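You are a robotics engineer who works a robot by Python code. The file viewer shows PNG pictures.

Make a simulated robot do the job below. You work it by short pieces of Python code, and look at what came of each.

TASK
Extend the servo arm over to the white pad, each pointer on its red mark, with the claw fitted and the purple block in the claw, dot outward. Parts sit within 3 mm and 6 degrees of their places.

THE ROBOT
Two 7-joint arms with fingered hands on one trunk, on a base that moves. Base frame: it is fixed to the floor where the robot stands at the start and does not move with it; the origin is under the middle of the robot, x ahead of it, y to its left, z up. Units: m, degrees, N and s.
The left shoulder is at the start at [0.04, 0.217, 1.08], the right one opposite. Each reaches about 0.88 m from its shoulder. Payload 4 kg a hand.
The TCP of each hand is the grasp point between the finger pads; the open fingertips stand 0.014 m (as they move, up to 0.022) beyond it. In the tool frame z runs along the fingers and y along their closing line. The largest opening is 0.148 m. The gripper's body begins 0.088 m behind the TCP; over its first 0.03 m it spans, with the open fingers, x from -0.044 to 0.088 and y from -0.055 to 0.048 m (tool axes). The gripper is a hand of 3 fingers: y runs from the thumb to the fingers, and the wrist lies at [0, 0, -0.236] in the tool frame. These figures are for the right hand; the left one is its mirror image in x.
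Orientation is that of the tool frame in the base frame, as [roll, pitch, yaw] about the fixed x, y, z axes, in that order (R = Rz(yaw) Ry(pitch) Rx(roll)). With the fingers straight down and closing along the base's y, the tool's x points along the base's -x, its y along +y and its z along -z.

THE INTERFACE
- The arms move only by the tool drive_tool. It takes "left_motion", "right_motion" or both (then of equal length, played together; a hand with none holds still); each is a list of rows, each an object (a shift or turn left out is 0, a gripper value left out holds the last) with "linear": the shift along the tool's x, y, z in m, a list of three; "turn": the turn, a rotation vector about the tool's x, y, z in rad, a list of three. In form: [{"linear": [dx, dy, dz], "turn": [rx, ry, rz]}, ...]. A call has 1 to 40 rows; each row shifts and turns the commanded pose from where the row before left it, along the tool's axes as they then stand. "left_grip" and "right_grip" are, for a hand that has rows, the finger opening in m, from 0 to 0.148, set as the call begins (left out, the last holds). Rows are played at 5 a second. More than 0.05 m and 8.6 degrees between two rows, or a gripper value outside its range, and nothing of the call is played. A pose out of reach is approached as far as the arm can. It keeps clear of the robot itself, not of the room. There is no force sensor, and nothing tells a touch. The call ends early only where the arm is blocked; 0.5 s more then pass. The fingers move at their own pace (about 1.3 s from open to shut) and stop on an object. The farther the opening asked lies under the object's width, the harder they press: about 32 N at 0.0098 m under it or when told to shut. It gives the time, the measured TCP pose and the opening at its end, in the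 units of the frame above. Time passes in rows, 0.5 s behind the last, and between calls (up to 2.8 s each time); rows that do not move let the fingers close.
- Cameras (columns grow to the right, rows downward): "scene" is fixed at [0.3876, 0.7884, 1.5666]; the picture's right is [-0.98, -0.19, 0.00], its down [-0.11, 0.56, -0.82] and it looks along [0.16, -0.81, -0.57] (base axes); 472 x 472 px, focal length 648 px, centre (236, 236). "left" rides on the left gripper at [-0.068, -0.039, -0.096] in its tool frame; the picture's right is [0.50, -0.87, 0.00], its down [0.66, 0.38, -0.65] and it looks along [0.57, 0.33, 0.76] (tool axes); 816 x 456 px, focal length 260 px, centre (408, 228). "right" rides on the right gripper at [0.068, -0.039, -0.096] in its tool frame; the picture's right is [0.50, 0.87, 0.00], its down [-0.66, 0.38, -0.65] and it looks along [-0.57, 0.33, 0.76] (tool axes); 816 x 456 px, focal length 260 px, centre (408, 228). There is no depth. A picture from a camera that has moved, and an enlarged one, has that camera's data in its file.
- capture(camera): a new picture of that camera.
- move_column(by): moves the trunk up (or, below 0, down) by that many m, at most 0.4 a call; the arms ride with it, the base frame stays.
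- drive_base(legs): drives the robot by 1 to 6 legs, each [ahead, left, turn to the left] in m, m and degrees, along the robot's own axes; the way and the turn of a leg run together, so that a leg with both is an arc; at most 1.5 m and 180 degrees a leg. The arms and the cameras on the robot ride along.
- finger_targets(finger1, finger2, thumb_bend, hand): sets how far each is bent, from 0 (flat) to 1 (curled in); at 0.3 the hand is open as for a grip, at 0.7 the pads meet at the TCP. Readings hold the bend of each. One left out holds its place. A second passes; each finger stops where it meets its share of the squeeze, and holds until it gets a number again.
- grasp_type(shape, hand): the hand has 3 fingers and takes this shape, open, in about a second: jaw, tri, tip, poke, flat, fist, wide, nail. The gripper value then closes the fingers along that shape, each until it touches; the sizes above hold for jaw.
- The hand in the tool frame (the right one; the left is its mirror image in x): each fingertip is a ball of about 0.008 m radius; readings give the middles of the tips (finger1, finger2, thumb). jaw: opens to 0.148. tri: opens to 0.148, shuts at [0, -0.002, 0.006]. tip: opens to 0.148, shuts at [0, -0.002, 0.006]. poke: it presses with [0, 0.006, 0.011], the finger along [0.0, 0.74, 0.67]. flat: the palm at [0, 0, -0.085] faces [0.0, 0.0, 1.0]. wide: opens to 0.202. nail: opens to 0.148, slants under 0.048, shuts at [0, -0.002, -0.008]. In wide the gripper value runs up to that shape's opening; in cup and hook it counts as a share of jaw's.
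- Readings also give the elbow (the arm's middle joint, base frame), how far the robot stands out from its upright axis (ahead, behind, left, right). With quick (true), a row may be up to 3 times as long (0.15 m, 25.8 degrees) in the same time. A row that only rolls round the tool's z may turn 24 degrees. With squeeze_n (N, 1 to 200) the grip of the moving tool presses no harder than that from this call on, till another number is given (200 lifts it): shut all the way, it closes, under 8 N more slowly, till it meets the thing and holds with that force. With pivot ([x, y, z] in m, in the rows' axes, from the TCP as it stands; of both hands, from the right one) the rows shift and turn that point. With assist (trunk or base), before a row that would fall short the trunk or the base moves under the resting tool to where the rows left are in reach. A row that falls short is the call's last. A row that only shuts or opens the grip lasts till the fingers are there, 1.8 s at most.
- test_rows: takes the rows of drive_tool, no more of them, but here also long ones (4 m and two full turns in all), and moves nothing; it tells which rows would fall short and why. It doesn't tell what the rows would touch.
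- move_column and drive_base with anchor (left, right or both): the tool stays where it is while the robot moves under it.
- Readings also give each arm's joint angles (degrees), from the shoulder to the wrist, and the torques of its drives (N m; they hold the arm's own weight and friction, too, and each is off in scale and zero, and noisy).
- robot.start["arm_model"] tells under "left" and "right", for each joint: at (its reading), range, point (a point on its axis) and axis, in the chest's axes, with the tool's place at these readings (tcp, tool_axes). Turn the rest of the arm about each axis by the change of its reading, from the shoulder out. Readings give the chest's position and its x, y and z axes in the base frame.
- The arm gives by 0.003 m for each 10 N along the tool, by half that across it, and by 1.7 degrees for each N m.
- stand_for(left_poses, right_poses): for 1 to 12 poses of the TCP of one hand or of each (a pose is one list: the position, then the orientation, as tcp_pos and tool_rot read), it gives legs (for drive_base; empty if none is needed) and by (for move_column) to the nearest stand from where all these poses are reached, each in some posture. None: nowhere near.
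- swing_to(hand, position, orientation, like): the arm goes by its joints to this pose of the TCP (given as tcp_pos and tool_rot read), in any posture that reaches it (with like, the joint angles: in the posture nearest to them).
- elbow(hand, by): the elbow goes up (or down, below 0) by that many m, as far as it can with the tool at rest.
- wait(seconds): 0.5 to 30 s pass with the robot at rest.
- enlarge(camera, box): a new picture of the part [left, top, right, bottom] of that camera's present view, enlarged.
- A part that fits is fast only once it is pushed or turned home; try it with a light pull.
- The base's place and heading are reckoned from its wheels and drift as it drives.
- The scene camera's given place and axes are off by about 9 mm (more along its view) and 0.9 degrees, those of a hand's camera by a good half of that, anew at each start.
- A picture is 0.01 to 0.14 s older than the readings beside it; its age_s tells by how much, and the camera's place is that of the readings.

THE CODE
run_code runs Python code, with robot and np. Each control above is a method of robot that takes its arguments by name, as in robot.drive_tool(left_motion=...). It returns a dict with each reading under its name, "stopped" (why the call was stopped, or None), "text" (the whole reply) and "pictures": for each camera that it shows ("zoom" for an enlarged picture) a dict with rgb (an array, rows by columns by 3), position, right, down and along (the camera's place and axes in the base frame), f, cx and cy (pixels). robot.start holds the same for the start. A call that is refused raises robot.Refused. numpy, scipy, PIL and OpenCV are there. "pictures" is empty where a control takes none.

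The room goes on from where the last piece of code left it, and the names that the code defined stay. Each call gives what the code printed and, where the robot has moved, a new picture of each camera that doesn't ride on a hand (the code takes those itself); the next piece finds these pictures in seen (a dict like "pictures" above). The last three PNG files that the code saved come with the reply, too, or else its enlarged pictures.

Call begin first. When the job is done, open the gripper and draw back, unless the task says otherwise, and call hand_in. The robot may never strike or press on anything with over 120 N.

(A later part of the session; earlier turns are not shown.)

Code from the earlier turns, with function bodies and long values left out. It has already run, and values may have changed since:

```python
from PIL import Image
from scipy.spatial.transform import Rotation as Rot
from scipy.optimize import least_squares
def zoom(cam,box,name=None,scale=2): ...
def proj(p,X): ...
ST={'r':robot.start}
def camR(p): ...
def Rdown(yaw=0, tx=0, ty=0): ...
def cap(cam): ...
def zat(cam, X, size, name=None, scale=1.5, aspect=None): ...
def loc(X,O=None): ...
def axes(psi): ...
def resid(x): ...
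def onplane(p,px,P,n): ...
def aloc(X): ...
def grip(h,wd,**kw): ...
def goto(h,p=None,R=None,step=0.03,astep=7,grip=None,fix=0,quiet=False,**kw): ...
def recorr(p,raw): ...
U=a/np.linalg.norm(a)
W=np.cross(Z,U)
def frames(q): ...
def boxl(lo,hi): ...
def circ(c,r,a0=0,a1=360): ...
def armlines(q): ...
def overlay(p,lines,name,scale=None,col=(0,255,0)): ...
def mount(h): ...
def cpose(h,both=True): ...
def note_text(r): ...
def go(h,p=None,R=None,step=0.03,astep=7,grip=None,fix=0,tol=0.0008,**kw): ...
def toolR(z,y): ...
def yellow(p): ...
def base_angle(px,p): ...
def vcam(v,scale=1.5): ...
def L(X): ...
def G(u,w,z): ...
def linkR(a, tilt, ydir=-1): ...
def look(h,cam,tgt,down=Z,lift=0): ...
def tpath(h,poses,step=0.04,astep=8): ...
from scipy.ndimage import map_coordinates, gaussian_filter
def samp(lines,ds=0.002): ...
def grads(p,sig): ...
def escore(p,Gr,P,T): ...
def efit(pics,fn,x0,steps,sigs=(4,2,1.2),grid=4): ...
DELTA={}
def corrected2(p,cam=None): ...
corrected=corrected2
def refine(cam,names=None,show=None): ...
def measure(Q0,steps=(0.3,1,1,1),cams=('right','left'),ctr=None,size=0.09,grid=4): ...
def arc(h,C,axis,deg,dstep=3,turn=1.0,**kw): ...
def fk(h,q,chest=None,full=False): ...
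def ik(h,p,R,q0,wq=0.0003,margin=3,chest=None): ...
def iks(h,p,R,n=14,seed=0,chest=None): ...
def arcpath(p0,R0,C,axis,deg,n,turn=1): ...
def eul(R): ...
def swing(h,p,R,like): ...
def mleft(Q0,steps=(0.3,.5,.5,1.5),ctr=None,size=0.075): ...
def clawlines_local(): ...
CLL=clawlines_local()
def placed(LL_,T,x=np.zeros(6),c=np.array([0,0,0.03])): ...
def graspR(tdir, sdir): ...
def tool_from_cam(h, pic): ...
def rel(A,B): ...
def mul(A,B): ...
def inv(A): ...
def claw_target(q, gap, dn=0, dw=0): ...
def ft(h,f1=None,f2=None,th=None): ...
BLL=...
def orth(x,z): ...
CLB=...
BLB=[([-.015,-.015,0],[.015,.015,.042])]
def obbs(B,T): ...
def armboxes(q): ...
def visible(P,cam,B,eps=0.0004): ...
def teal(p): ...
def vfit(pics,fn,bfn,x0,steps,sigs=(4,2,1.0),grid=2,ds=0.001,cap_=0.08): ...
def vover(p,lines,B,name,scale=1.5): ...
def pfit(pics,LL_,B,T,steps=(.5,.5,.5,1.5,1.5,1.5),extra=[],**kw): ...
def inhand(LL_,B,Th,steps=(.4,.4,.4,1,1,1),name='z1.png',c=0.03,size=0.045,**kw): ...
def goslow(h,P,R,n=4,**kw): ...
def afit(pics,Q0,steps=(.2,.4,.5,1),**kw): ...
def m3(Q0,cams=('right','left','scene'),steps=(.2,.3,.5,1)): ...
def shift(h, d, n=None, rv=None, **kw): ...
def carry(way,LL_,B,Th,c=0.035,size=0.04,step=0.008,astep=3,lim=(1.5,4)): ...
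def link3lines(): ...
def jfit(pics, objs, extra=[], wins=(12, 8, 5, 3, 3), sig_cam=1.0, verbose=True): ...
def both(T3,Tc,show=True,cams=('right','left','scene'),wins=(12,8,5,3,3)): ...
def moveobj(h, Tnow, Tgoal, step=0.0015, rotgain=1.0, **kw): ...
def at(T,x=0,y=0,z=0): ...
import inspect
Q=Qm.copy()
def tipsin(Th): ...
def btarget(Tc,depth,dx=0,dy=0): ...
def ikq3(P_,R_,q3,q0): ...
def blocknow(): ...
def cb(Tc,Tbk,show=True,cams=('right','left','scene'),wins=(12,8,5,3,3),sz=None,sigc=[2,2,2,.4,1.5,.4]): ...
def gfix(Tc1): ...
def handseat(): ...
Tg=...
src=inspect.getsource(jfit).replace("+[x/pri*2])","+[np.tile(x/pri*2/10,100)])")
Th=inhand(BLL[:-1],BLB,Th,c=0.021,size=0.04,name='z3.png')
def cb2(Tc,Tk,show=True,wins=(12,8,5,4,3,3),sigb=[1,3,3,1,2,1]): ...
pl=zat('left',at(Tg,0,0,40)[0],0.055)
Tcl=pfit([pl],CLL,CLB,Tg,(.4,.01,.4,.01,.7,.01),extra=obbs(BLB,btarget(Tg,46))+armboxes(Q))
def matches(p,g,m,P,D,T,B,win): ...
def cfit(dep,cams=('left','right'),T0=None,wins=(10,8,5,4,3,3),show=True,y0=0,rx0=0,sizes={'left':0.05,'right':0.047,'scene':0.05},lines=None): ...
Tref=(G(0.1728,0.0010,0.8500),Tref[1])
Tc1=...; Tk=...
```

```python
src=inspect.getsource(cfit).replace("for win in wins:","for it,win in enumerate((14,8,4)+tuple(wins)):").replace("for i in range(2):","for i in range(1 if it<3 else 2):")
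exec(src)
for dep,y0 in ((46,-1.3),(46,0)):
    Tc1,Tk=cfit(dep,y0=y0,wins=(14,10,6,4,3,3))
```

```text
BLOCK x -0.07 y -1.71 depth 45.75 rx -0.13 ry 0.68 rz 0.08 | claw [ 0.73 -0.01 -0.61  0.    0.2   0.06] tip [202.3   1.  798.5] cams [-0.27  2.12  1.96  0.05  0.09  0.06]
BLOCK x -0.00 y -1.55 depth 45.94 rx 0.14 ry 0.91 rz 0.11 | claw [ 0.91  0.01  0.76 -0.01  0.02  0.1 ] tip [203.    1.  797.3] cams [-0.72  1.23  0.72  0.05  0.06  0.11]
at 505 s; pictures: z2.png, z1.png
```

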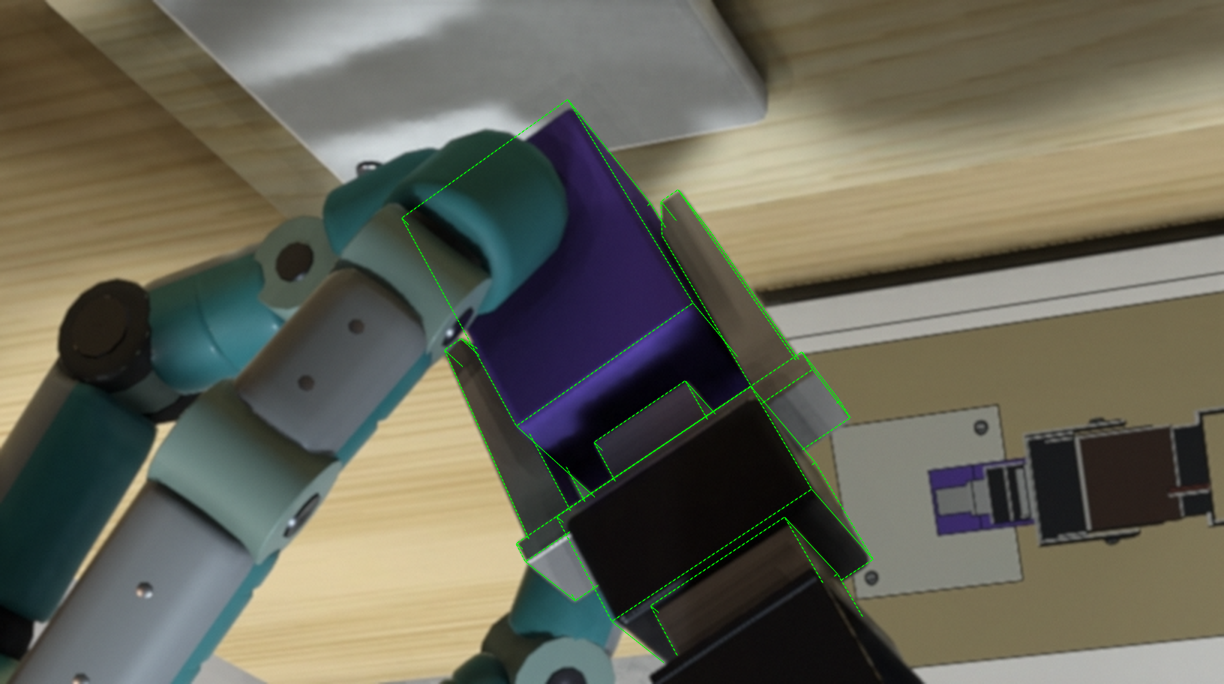

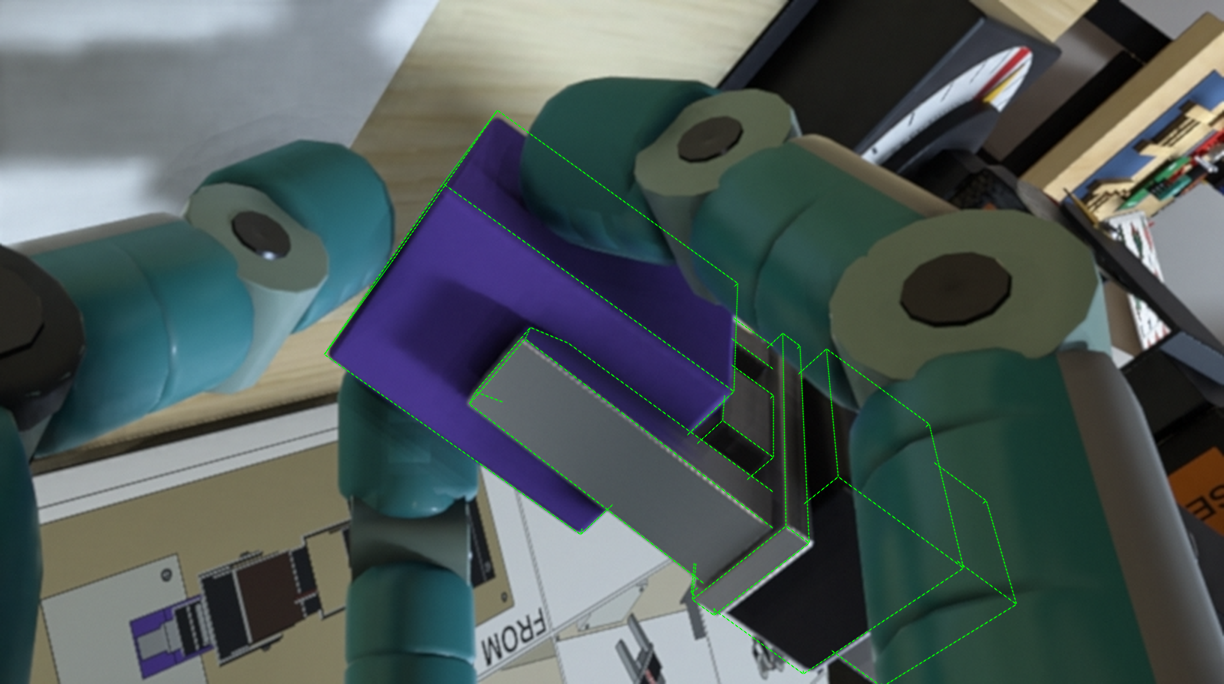

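```python
cx,cy,cz=Tref[1].T
shift('right',cy*0.0014-cz*0.002-cx*0.0002,n=3)
Tc1,Tk=cfit(43.8,y0=-0.2,wins=(14,10,6,4,3,3))
print(ST['r']['right_fingertips'],ST['r']['right_joint torques'])
```

```text
BLOCK x -0.03 y 0.70 depth 43.53 rx 0.12 ry 1.03 rz 0.15 | claw [ 0.55  0.01 -0.22 -0.    0.1   0.1 ] tip [202.3   1.  798. ] cams [-0.43  1.3  -1.42  0.07  0.06  0.11]
[[0.0204, 0.0116, 0.0092], [-0.0213, 0.0121, 0.0082], [0.0008, -0.0124, 0.0063]] [13.67, 9.27, 6.07, 1.88, 0.3, -0.07, 0.07]
at 505 s; pictures: scene, z2.png, z1.png
```

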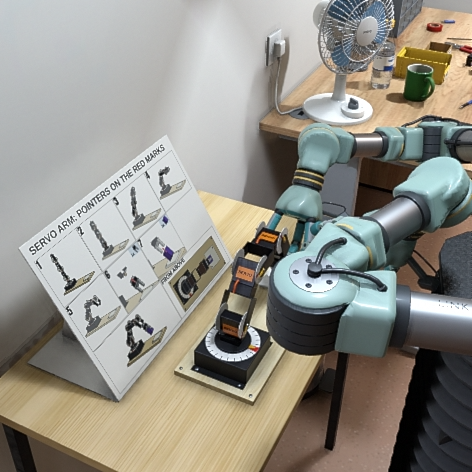

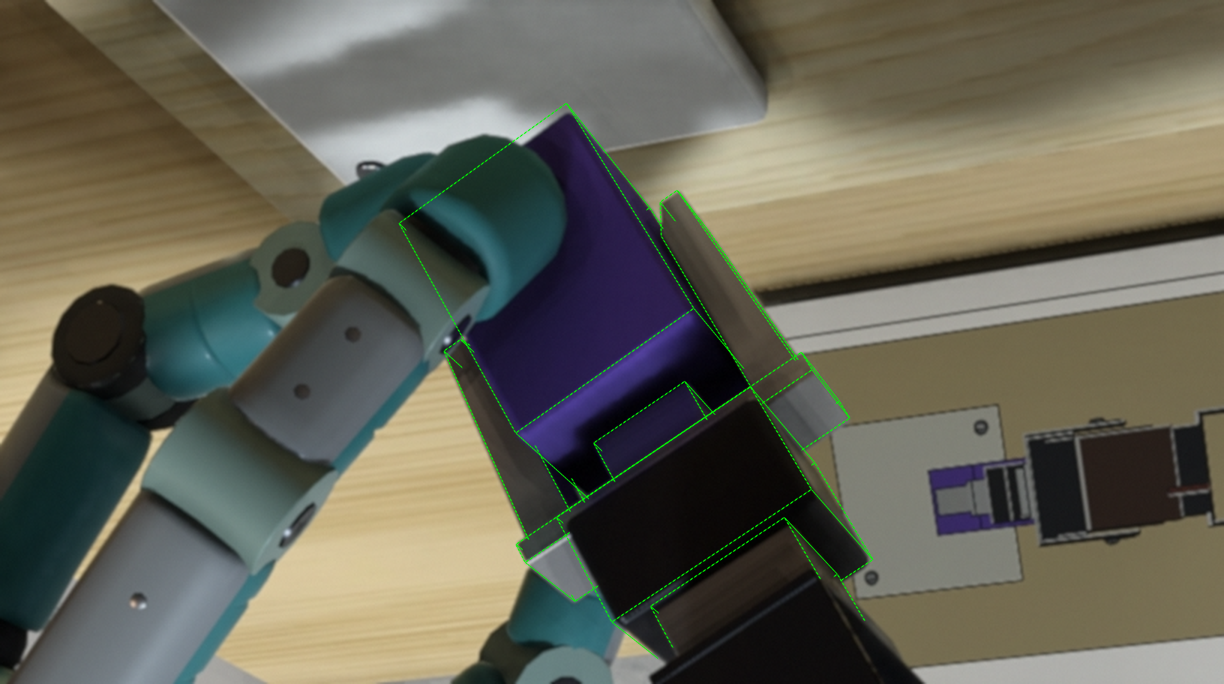

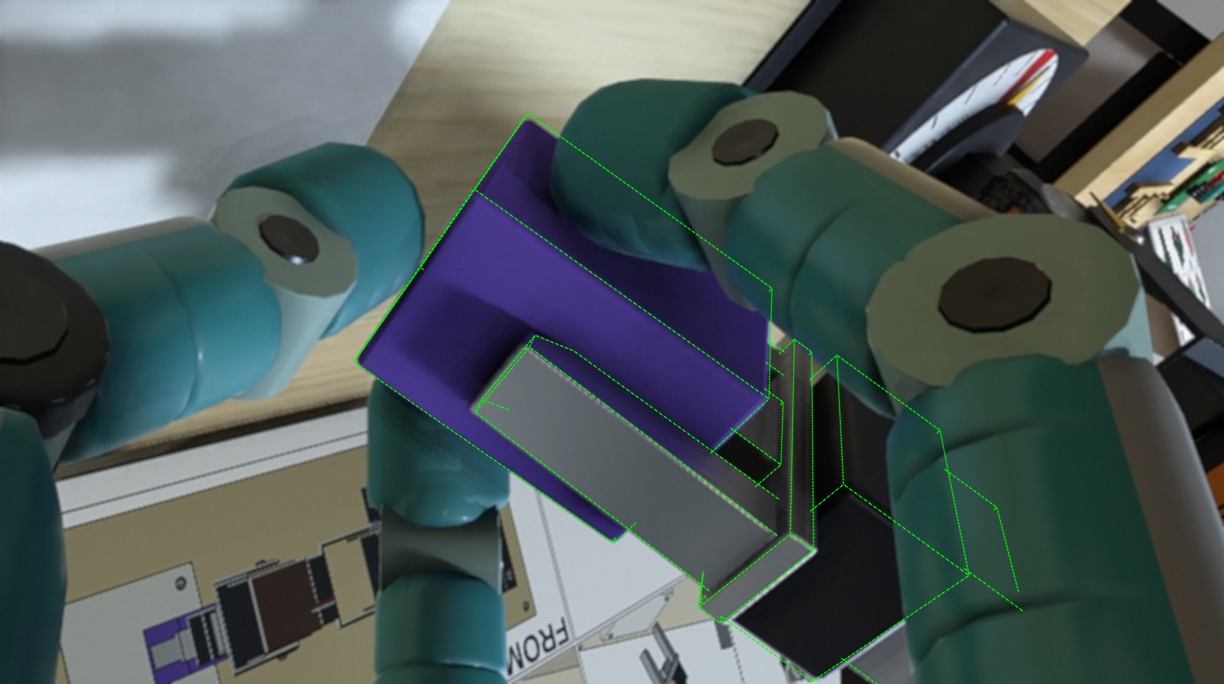

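```python
import cv2
c=cap('left'); uv=proj(c,at(Tref,0,0,20)[0]); hh=0.068*c['f']/((at(Tref,0,0,20)[0]-c['position'])@c['along']); BOX=[uv[0]-hh*816/456,uv[1]-hh,uv[0]+hh*816/456,uv[1]+hh]
def side(): return corrected(zoom('left',BOX,None,1))
S0=side()
def track(S0,S1,X,r=22):
    u,v=proj(dict(S0,scale=1),X).astype(int); A=cv2.cvtColor(S0['rgb'],cv2.COLOR_RGB2GRAY).astype(np.float32); B=cv2.cvtColor(S1['rgb'],cv2.COLOR_RGB2GRAY).astype(np.float32)
    m=cv2.matchTemplate(B[max(v-r-15,0):v+r+15,u-r-15:u+r+15],A[v-r:v+r,u-r:u+r],cv2.TM_CCOEFF_NORMED); m=cv2.resize(m,None,fx=8,fy=8,interpolation=cv2.INTER_CUBIC); j,i=np.unravel_index(m.argmax(),m.shape)
    d=np.array([(i+.5)/8-.5-15,(j+.5)/8-.5-min(15,v-r)]); 
    J=np.stack([proj(dict(S0,scale=1),X+a*0.001)-proj(dict(S0,scale=1),X) for a in (cx,cz)],1); return np.linalg.solve(J,d).round(2)
PTS={'clawcorner':at(Tref,-21,10,32)[0],'wristpivot':frames(Q)[3][0]-W*0.025,'blockcorner':at(Tref,-15,15,83)[0]}
def report(S0,S1=None):
    S1=side() if S1 is None else S1; print('   moved (x,z mm):',{k:track(S0,S1,X).tolist() for k,X in PTS.items()},ST['r']['right_fingertips'],ST['r']['right_joint torques'][:4]); return S1
shift('right',-cy*0.0005-cz*0.0013,n=2); report(S0)
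Tc1,Tk=cfit(42.3,y0=0.2,wins=(14,10,6,4,3,3),show=False)
shift('right',-cz*0.0012,n=2); S1=report(S0)
Tc1,Tk=cfit(41.6,y0=0.2,wins=(14,10,6,4,3,3))
Image.fromarray(S1['rgb']).save('z3.png')
```

```text
moved (x,z mm): {'clawcorner': [-0.12, -0.07], 'wristpivot': [-0.13, -0.14], 'blockcorner': [-0.41, -1.06]} [[0.0215, 0.0108, 0.0093], [-0.0206, 0.0109, 0.008], [0.0008, -0.0124, 0.0063]] [13.82, 8.11, 5.93, 1.29]
BLOCK x 0.03 y 1.32 depth 42.22 rx 0.31 ry 0.58 rz 0.12 | claw [ 0.58  0.01 -0.3  -0.    0.08  0.09] tip [202.2   1.  798.1] cams [-0.04  0.95  0.04  0.03  0.03  0.12]
   moved (x,z mm): {'clawcorner': [-0.05, -0.11], 'wristpivot': [-0.06, -0.13], 'blockcorner': [-0.86, -1.09]} [[0.0215, 0.0108, 0.0093], [-0.0206, 0.0109, 0.008], [0.0008, -0.0124, 0.0063]] [13.46, 8.86, 6.01, 1.74]
BLOCK x -0.07 y 1.24 depth 42.38 rx 0.09 ry 0.15 rz 0.19 | claw [ 0.55  0.01 -0.31 -0.    0.02  0.1 ] tip [202.2   1.  798. ] cams [ 0.34  0.85 -0.01  0.03  0.05  0.11]
at 507 s; pictures: scene, z2.png, z1.png, z3.png
```

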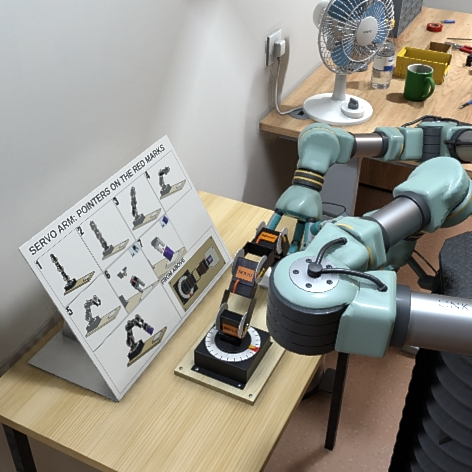

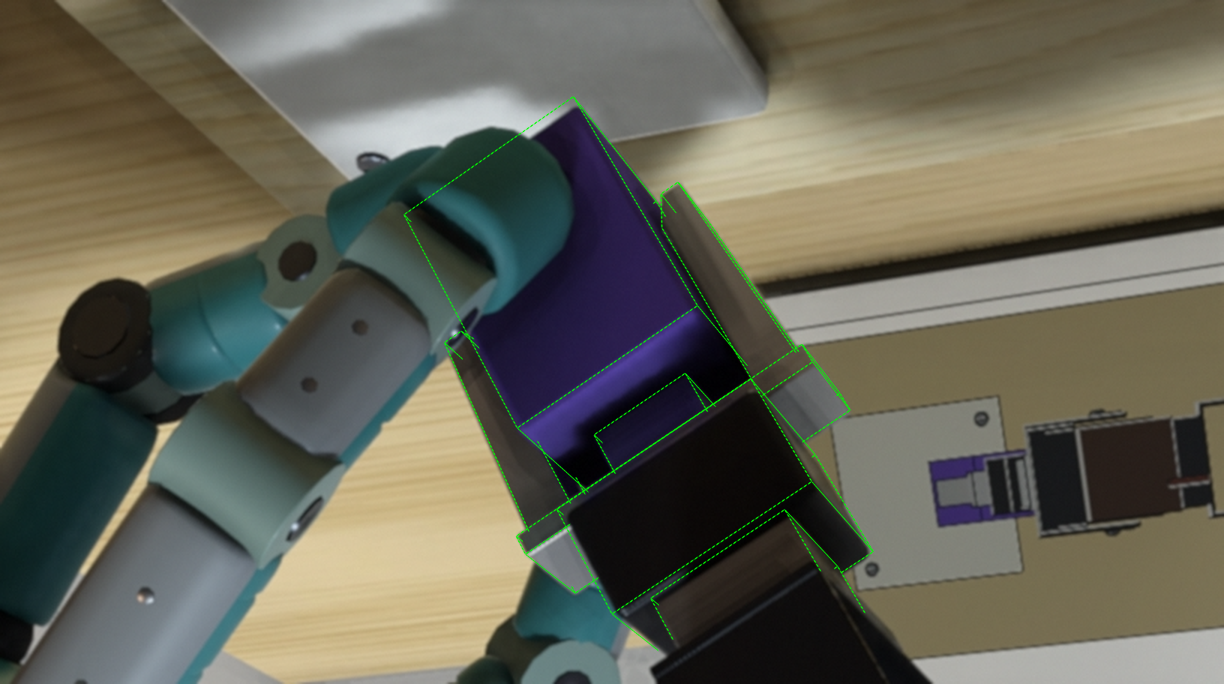

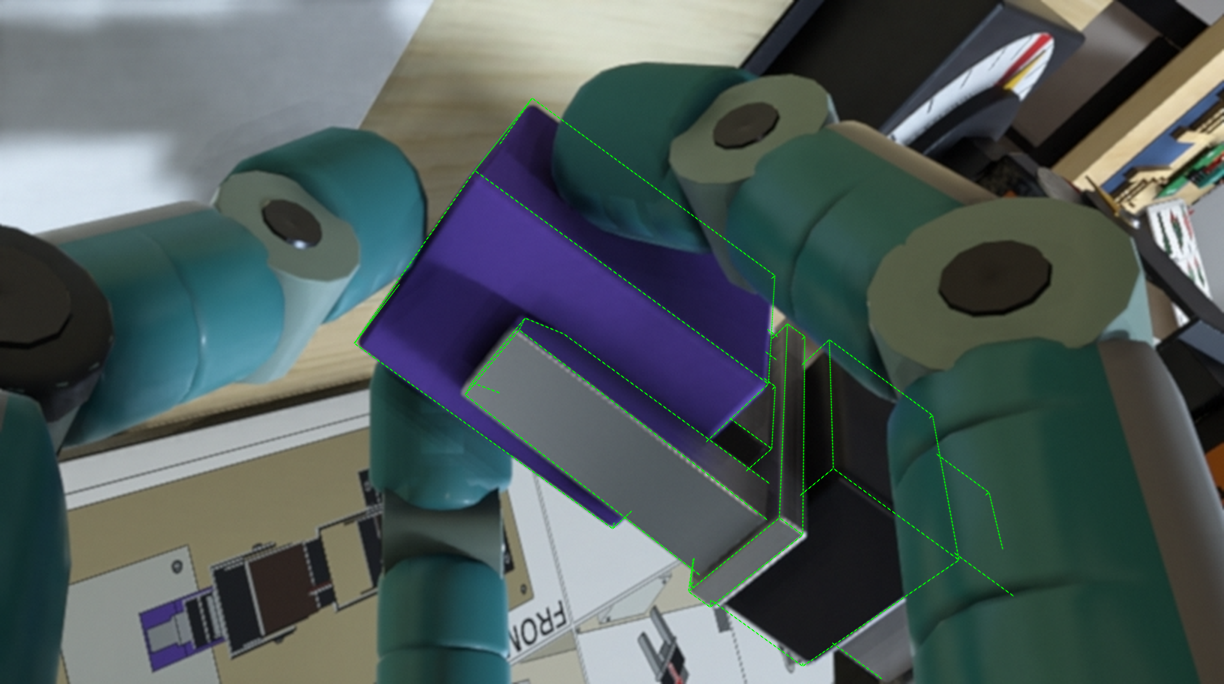

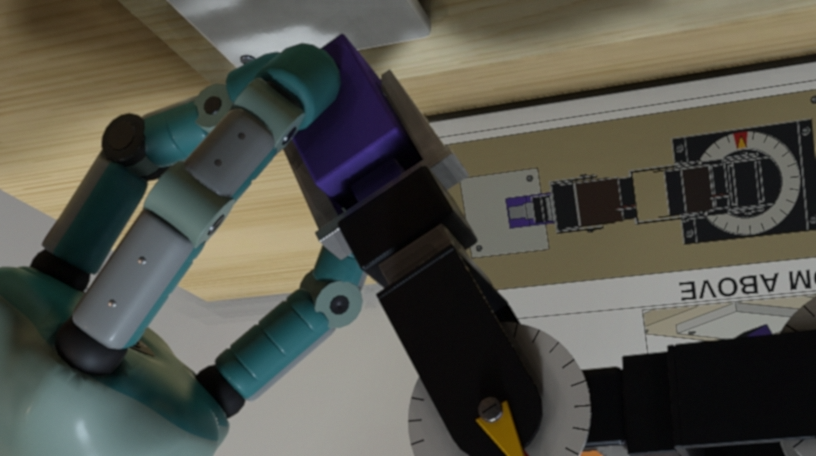

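```python
handseat()
PTS['finger']=at(Tref,30,40,66)[0]
def unproj_plane(S,u,v,y):
    d=S['along']+S['right']*(u-S['cx'])/S['f']+S['down']*(v-S['cy'])/S['f']; P0=at(Tref,0,y,0)[0]; t=((P0-S['position'])@cy)/(d@cy); return S['position']+d*t
PTS['finger']=unproj_plane(S1,228,148,45); PTS['blockcorner']=unproj_plane(S1,342,38,15); PTS['blockinner']=unproj_plane(S1,385,160,15)
report(S0,S1)
p0=cpose('right')[0]
shift('right',-cy*0.001,n=2); S2=report(S1); print('hand moved',((cpose('right')[0]-p0)@Tref[1]*1000).round(1))
Tc1,Tk=cfit(42,y0=0.6,wins=(14,10,6,4,3,3)); handseat()
```

```text
pose change [-0.2202  0.562   0.2944 -0.0689 -0.3152 -0.2415]
[[0.0215, 0.0108, 0.0093], [-0.0206, 0.0109, 0.008], [0.0008, -0.0124, 0.0063]]
  seat change mm [-0.23  0.56  0.32] deg [-0.07 -0.32 -0.24]
   moved (x,z mm): {'clawcorner': [-0.05, -0.11], 'wristpivot': [-0.06, -0.13], 'blockcorner': [-0.83, -1.06], 'finger': [-0.76, -0.84], 'blockinner': [-0.03, -0.95]} [[0.0215, 0.0108, 0.0093], [-0.0206, 0.0109, 0.008], [0.0008, -0.0124, 0.0063]] [13.46, 8.86, 6.01, 1.74]
   moved (x,z mm): {'clawcorner': [-0.03, -0.15], 'wristpivot': [-0.04, -0.16], 'blockcorner': [0.27, -0.99], 'finger': [-0.21, -1.51], 'blockinner': [-0.29, -0.44]} [[0.0215, 0.0108, 0.0093], [-0.0206, 0.0109, 0.008], [0.0008, -0.0124, 0.0063]] [14.42, 7.62, 6.37, 1.52]
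hand moved [-0.8 -3.9  0.7]
BLOCK x -0.03 y 0.45 depth 42.27 rx 0.32 ry 0.42 rz 0.08 | claw [ 0.57 -0.01 -0.64  0.02  0.05  0.08] tip [202.    1.  798.3] cams [-2.44  1.31  2.13 -0.    0.03  0.07]
pose change [-0.4425  0.4597  0.7438 -0.1546 -0.2436 -0.4544]
[[0.0215, 0.0108, 0.0093], [-0.0206, 0.0109, 0.008], [0.0008, -0.0124, 0.0063]]
  seat change mm [-0.46  0.45  0.77] deg [-0.15 -0.24 -0.45]
at 508 s; pictures: scene, z2.png, z1.png, z3.png
```

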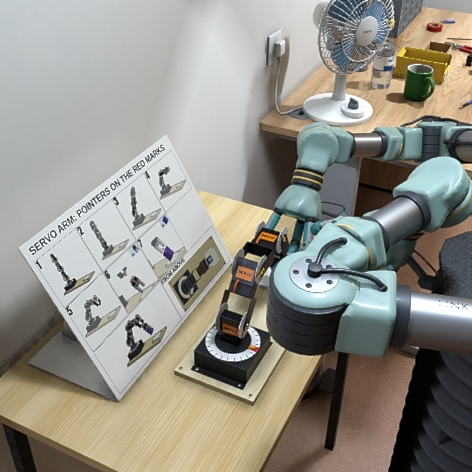

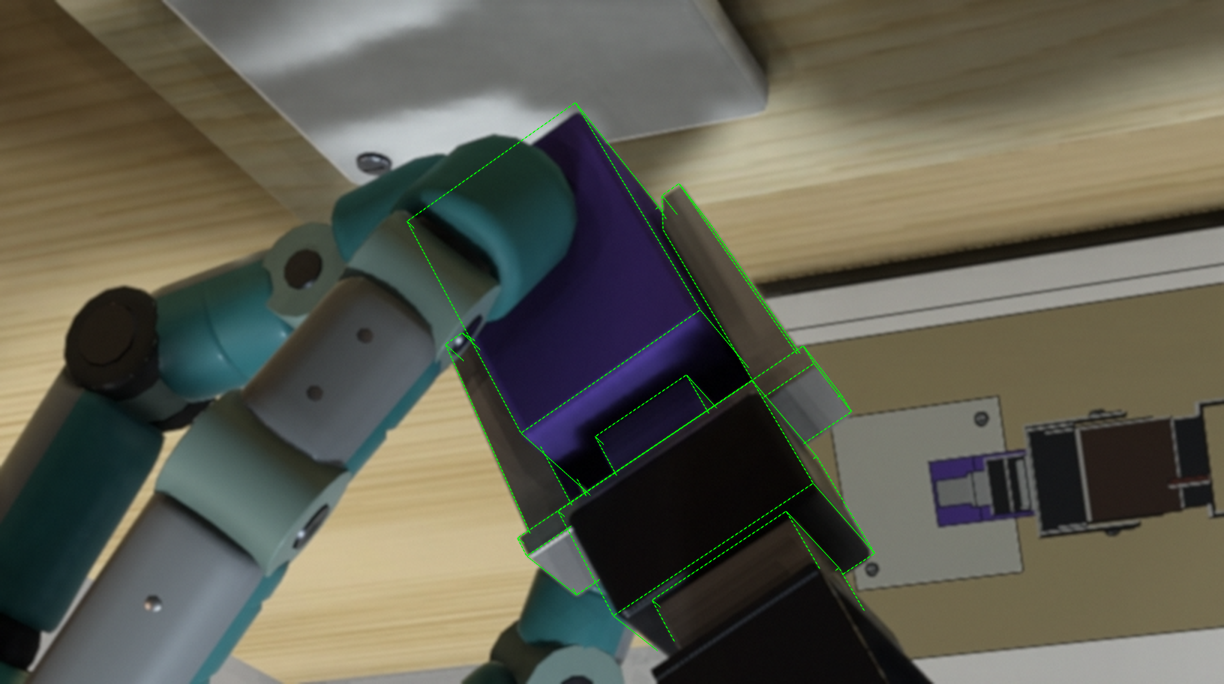

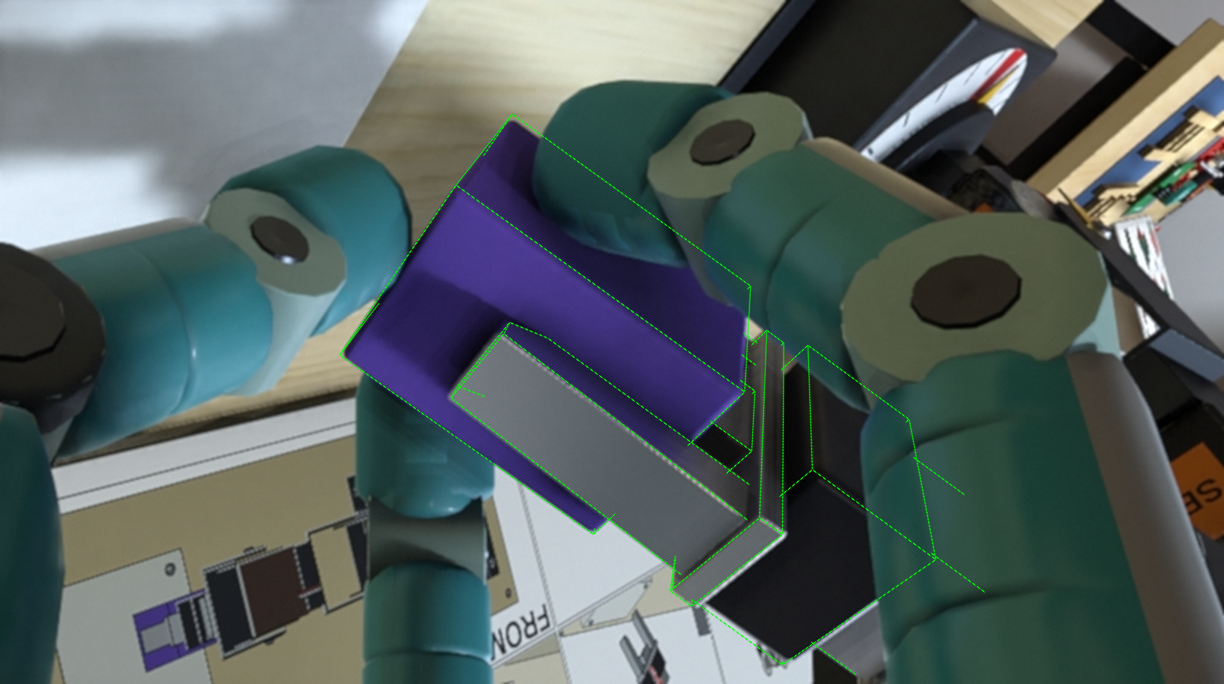

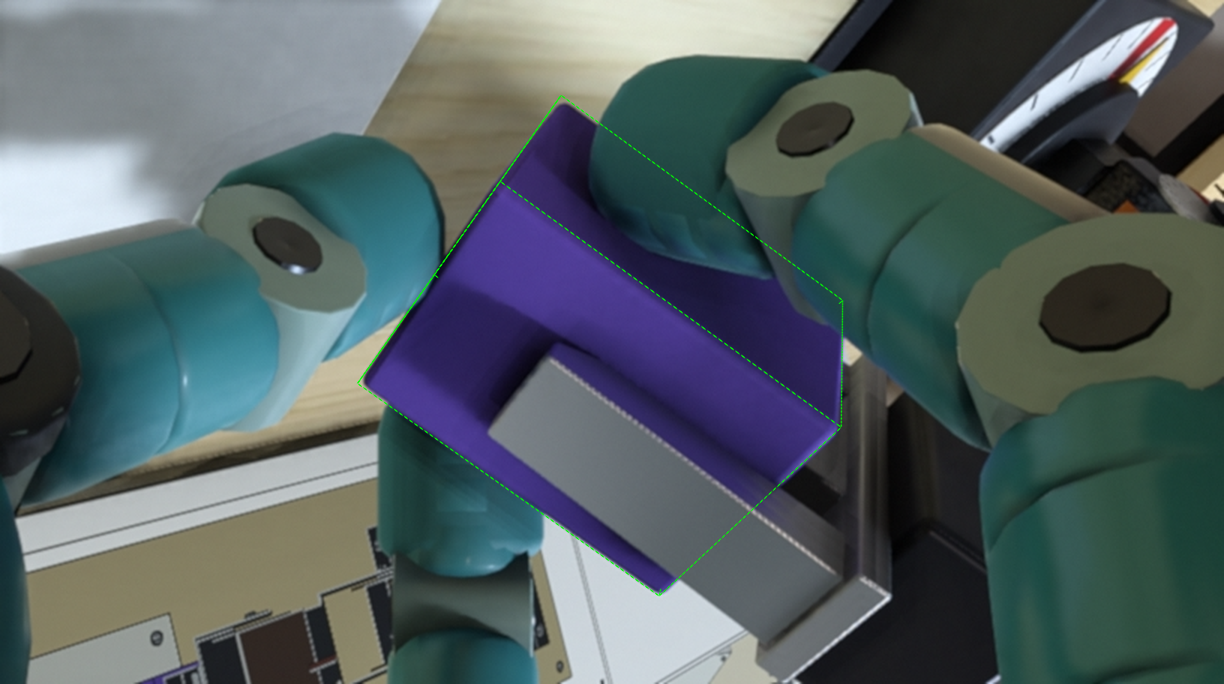

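```python
for i in range(3):
    shift('right',-cz*0.0008,n=2); S3=side()
    report(S2,S3); Tc1,Tk=cfit(42,y0=0.4,wins=(14,10,6,4,3,3)); handseat()
    if np.linalg.norm(track(S2,S3,PTS['clawcorner']))>0.6: print('arm gives'); break
```

```text
moved (x,z mm): {'clawcorner': [0.04, -0.04], 'wristpivot': [0.04, -0.11], 'blockcorner': [-0.01, -0.32], 'finger': [-0.03, -0.47], 'blockinner': [-0.07, -0.18]} [[0.0217, 0.0113, 0.0089], [-0.0206, 0.0109, 0.008], [0.0008, -0.0124, 0.0063]] [15.06, 7.6, 6.75, 1.63]
BLOCK x -0.03 y 0.18 depth 42.37 rx 0.27 ry 0.42 rz 0.09 | claw [ 0.56 -0.01 -0.8   0.02  0.07  0.08] tip [202.    1.  798.5] cams [-1.32  1.06  1.05 -0.01  0.05  0.06]
pose change [-0.4892  0.481   0.895  -0.2984 -0.2096 -0.4129]
[[0.0217, 0.0113, 0.0089], [-0.0206, 0.0109, 0.008], [0.0008, -0.0124, 0.0063]]
  seat change mm [-0.51  0.47  0.93] deg [-0.3  -0.21 -0.41]
   moved (x,z mm): {'clawcorner': [0.15, -0.07], 'wristpivot': [0.06, -0.36], 'blockcorner': [0.19, -0.83], 'finger': [-0.11, -1.24], 'blockinner': [0.07, -0.53]} [[0.0215, 0.0094, 0.0093], [-0.0211, 0.0101, 0.0081], [-0.0005, -0.0134, 0.0055]] [14.08, 7.69, 7.03, 2.52]
BLOCK x -0.03 y 0.19 depth 42.37 rx 0.29 ry 0.44 rz 0.11 | claw [ 0.62 -0.02 -1.19  0.02  0.11  0.08] tip [201.9   1.  798.9] cams [-1.38  1.21  1.69 -0.01  0.06  0.06]
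pose change [-0.2237  0.3227  1.519   0.4187  0.0744 -0.5659]
[[0.0215, 0.0094, 0.0093], [-0.0211, 0.0101, 0.0081], [-0.0005, -0.0134, 0.0055]]
  seat change mm [-0.25  0.33  1.55] deg [ 0.42  0.07 -0.57]
   moved (x,z mm): {'clawcorner': [0.13, -0.03], 'wristpivot': [0.02, -0.42], 'blockcorner': [0.18, -0.9], 'finger': [-0.33, -1.13], 'blockinner': [-0.13, -0.67]} [[0.0215, 0.0094, 0.0093], [-0.0211, 0.0101, 0.0081], [-0.0005, -0.0134, 0.0055]] [14.71, 7.53, 6.58, 2.82]
BLOCK x -0.04 y 0.19 depth 42.36 rx 0.21 ry 0.39 rz 0.10 | claw [ 0.63 -0.02 -1.25  0.02  0.15  0.07] tip [201.9   1.  799. ] cams [-1.94  0.76  1.03 -0.01  0.05  0.05]
pose change [-0.0478  0.603   1.5479  0.3718 -0.035  -0.639 ]
[[0.0215, 0.0094, 0.0093], [-0.0211, 0.0101, 0.0081], [-0.0005, -0.0134, 0.0055]]
  seat change mm [-0.07  0.61  1.58] deg [ 0.37 -0.04 -0.64]
at 510 s; pictures: scene, z2.png, z1.png, z3.png
```

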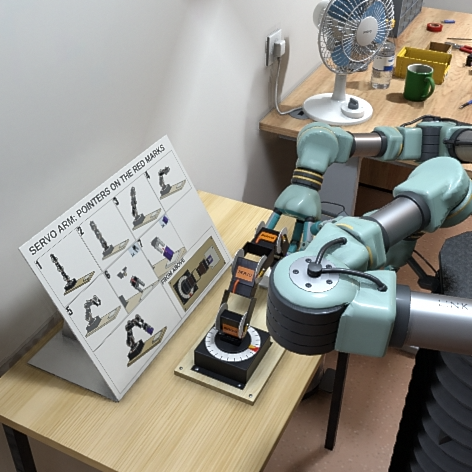

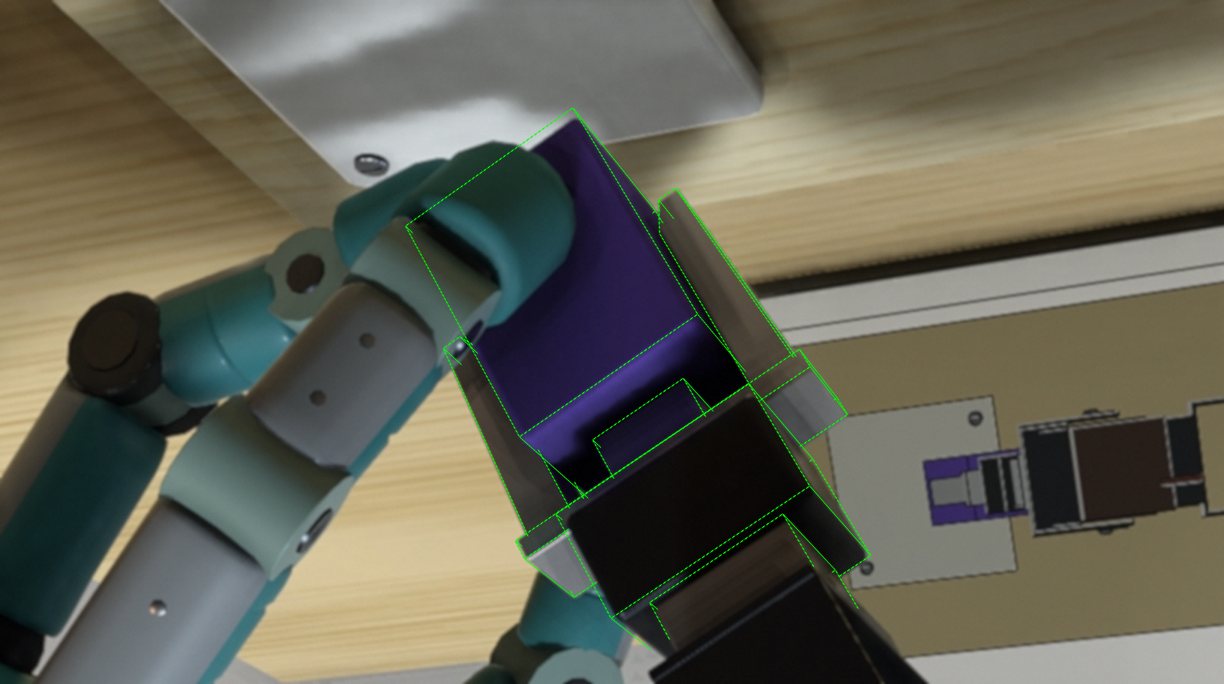

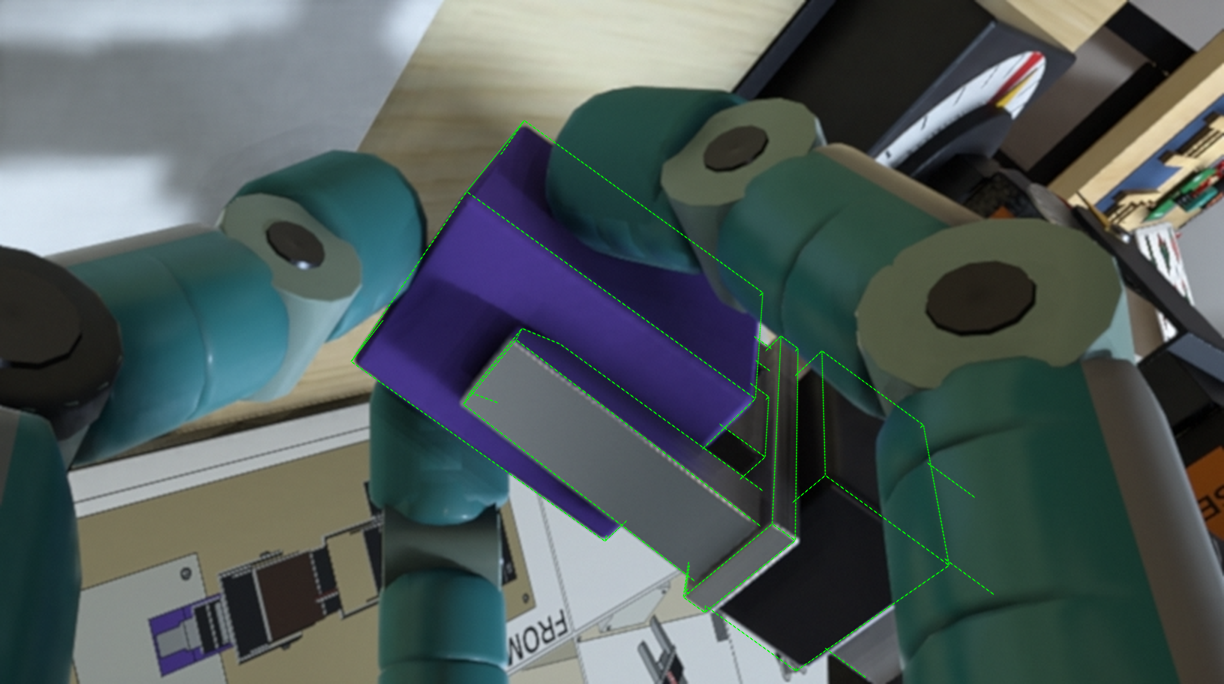

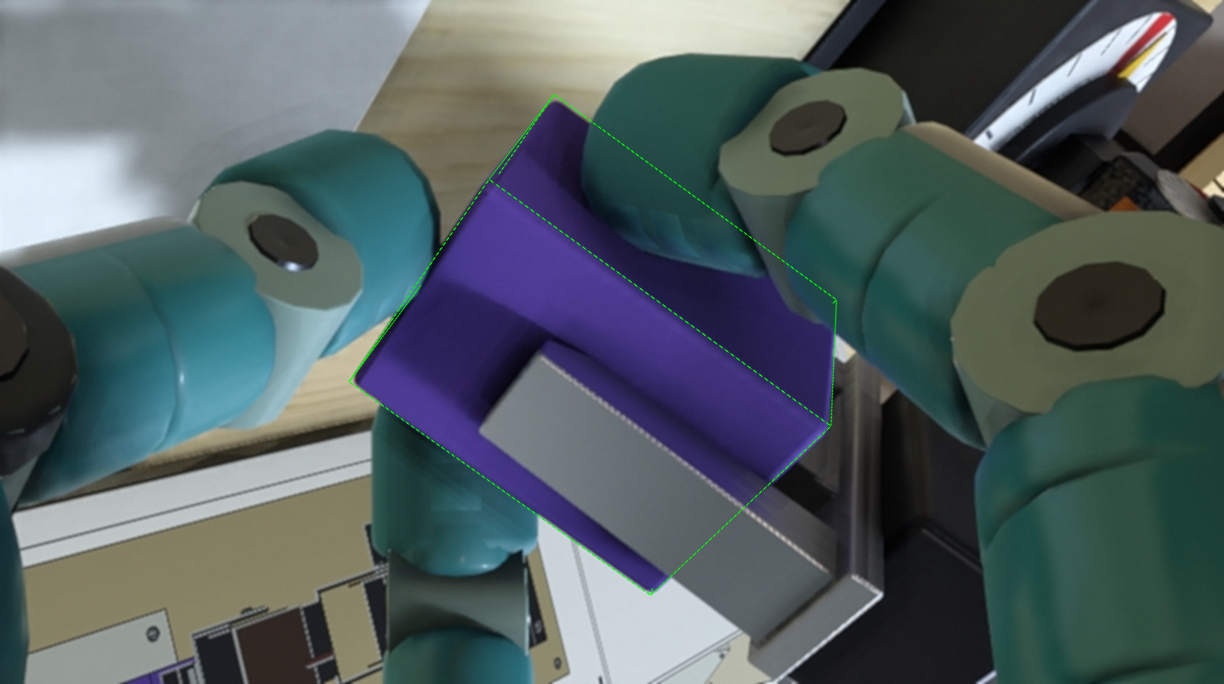

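```python
for dz in (0.0018,0.0018,0.001,0.001):
    shift('right',cz*dz,n=2); S4=side()
    report(S2,S4); Tc1,Tk=cfit(42.3,y0=0.2,wins=(14,10,6,4,3,3)); handseat()
    dd=rel(Tc1,Tk)[0][2]*1000
    if dd>43.2 or track(S2,S4,PTS['wristpivot'])[1]>0.8: print('stop',dd); break
```

```text
moved (x,z mm): {'clawcorner': [0.38, 0.16], 'wristpivot': [0.24, -0.2], 'blockcorner': [0.32, 0.07], 'finger': [0.15, 0.28], 'blockinner': [0.24, 0.01]} [[0.0208, 0.0112, 0.0101], [-0.0215, 0.0111, 0.0082], [-0.0006, -0.0117, 0.0063]] [12.3, 8.24, 5.67, 1.54]
BLOCK x -0.02 y 0.18 depth 42.44 rx 0.12 ry 0.37 rz 0.11 | claw [ 1.2   0.01  0.22 -0.01  0.17  0.1 ] tip [203.1   1.  797.9] cams [-0.53 -0.5   0.4   0.    0.02  0.12]
pose change [-0.0355  0.7308  1.0406 -0.2644 -0.3974 -0.4611]
[[0.0208, 0.0112, 0.0101], [-0.0215, 0.0111, 0.0082], [-0.0006, -0.0117, 0.0063]]
  seat change mm [-0.04  0.72  1.07] deg [-0.26 -0.4  -0.46]
   moved (x,z mm): {'clawcorner': [0.05, 0.11], 'wristpivot': [0.11, -0.03], 'blockcorner': [-0.17, 0.11], 'finger': [-0.16, 0.8], 'blockinner': [-0.02, 0.16]} [[0.0208, 0.0112, 0.0101], [-0.0215, 0.0111, 0.0082], [-0.0006, -0.0117, 0.0063]] [13.01, 8.06, 5.06, 1.05]
BLOCK x -0.02 y 0.21 depth 42.40 rx 0.11 ry 0.41 rz 0.11 | claw [ 0.63  0.   -0.53 -0.01  0.01  0.1 ] tip [202.1   1.  798.3] cams [-0.78  1.04  1.81  0.01  0.03  0.14]
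pose change [ 0.0158  0.5462  0.2463  0.0302 -0.296  -0.382 ]
[[0.0208, 0.0112, 0.0101], [-0.0215, 0.0111, 0.0082], [-0.0006, -0.0117, 0.0063]]
  seat change mm [0.   0.54 0.28] deg [ 0.03 -0.3  -0.38]
   moved (x,z mm): {'clawcorner': [-0.48, -0.14], 'wristpivot': [-0.05, 0.33], 'blockcorner': [-0.77, 0.46], 'finger': [-0.65, 1.23], 'blockinner': [-0.38, 0.44]} [[0.0214, 0.0115, 0.0091], [-0.0214, 0.0118, 0.0082], [-0.0006, -0.0117, 0.0063]] [11.46, 8.85, 4.96, 0.99]
BLOCK x -0.02 y 0.14 depth 42.50 rx -0.04 ry 0.39 rz 0.12 | claw [ 0.13 -0.   -0.2   0.   -0.2   0.09] tip [201.6   1.  797.6] cams [-1.82  1.09  0.95  0.04  0.01  0.09]
pose change [-0.0589  0.3961 -0.2589  0.2715 -0.2986 -0.3026]
[[0.0214, 0.0115, 0.0091], [-0.0214, 0.0118, 0.0082], [-0.0006, -0.0117, 0.0063]]
  seat change mm [-0.07  0.4  -0.23] deg [ 0.27 -0.3  -0.3 ]
   moved (x,z mm): {'clawcorner': [-0.74, -0.24], 'wristpivot': [-0.14, 0.57], 'blockcorner': [-1.15, 0.66], 'finger': [-0.88, 1.66], 'blockinner': [-0.87, 0.71]} [[0.0214, 0.0115, 0.0091], [-0.0214, 0.0118, 0.0082], [-0.0006, -0.0117, 0.0063]] [11.76, 8.81, 4.85, 1.2]
BLOCK x -0.03 y 0.15 depth 42.45 rx -0.02 ry 0.37 rz 0.12 | claw [-0.09 -0.   -0.01  0.   -0.28  0.09] tip [201.5   1.  797.3] cams [-1.87  1.16  0.68  0.04  0.02  0.12]
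pose change [-0.0414  0.1907 -0.6056  0.4379 -0.2746 -0.4127]
[[0.0214, 0.0115, 0.0091], [-0.0214, 0.0118, 0.0082], [-0.0006, -0.0117, 0.0063]]
  seat change mm [-0.05  0.2  -0.58] deg [ 0.44 -0.27 -0.41]
at 513 s; pictures: scene, z2.png, z1.png, z3.png
```

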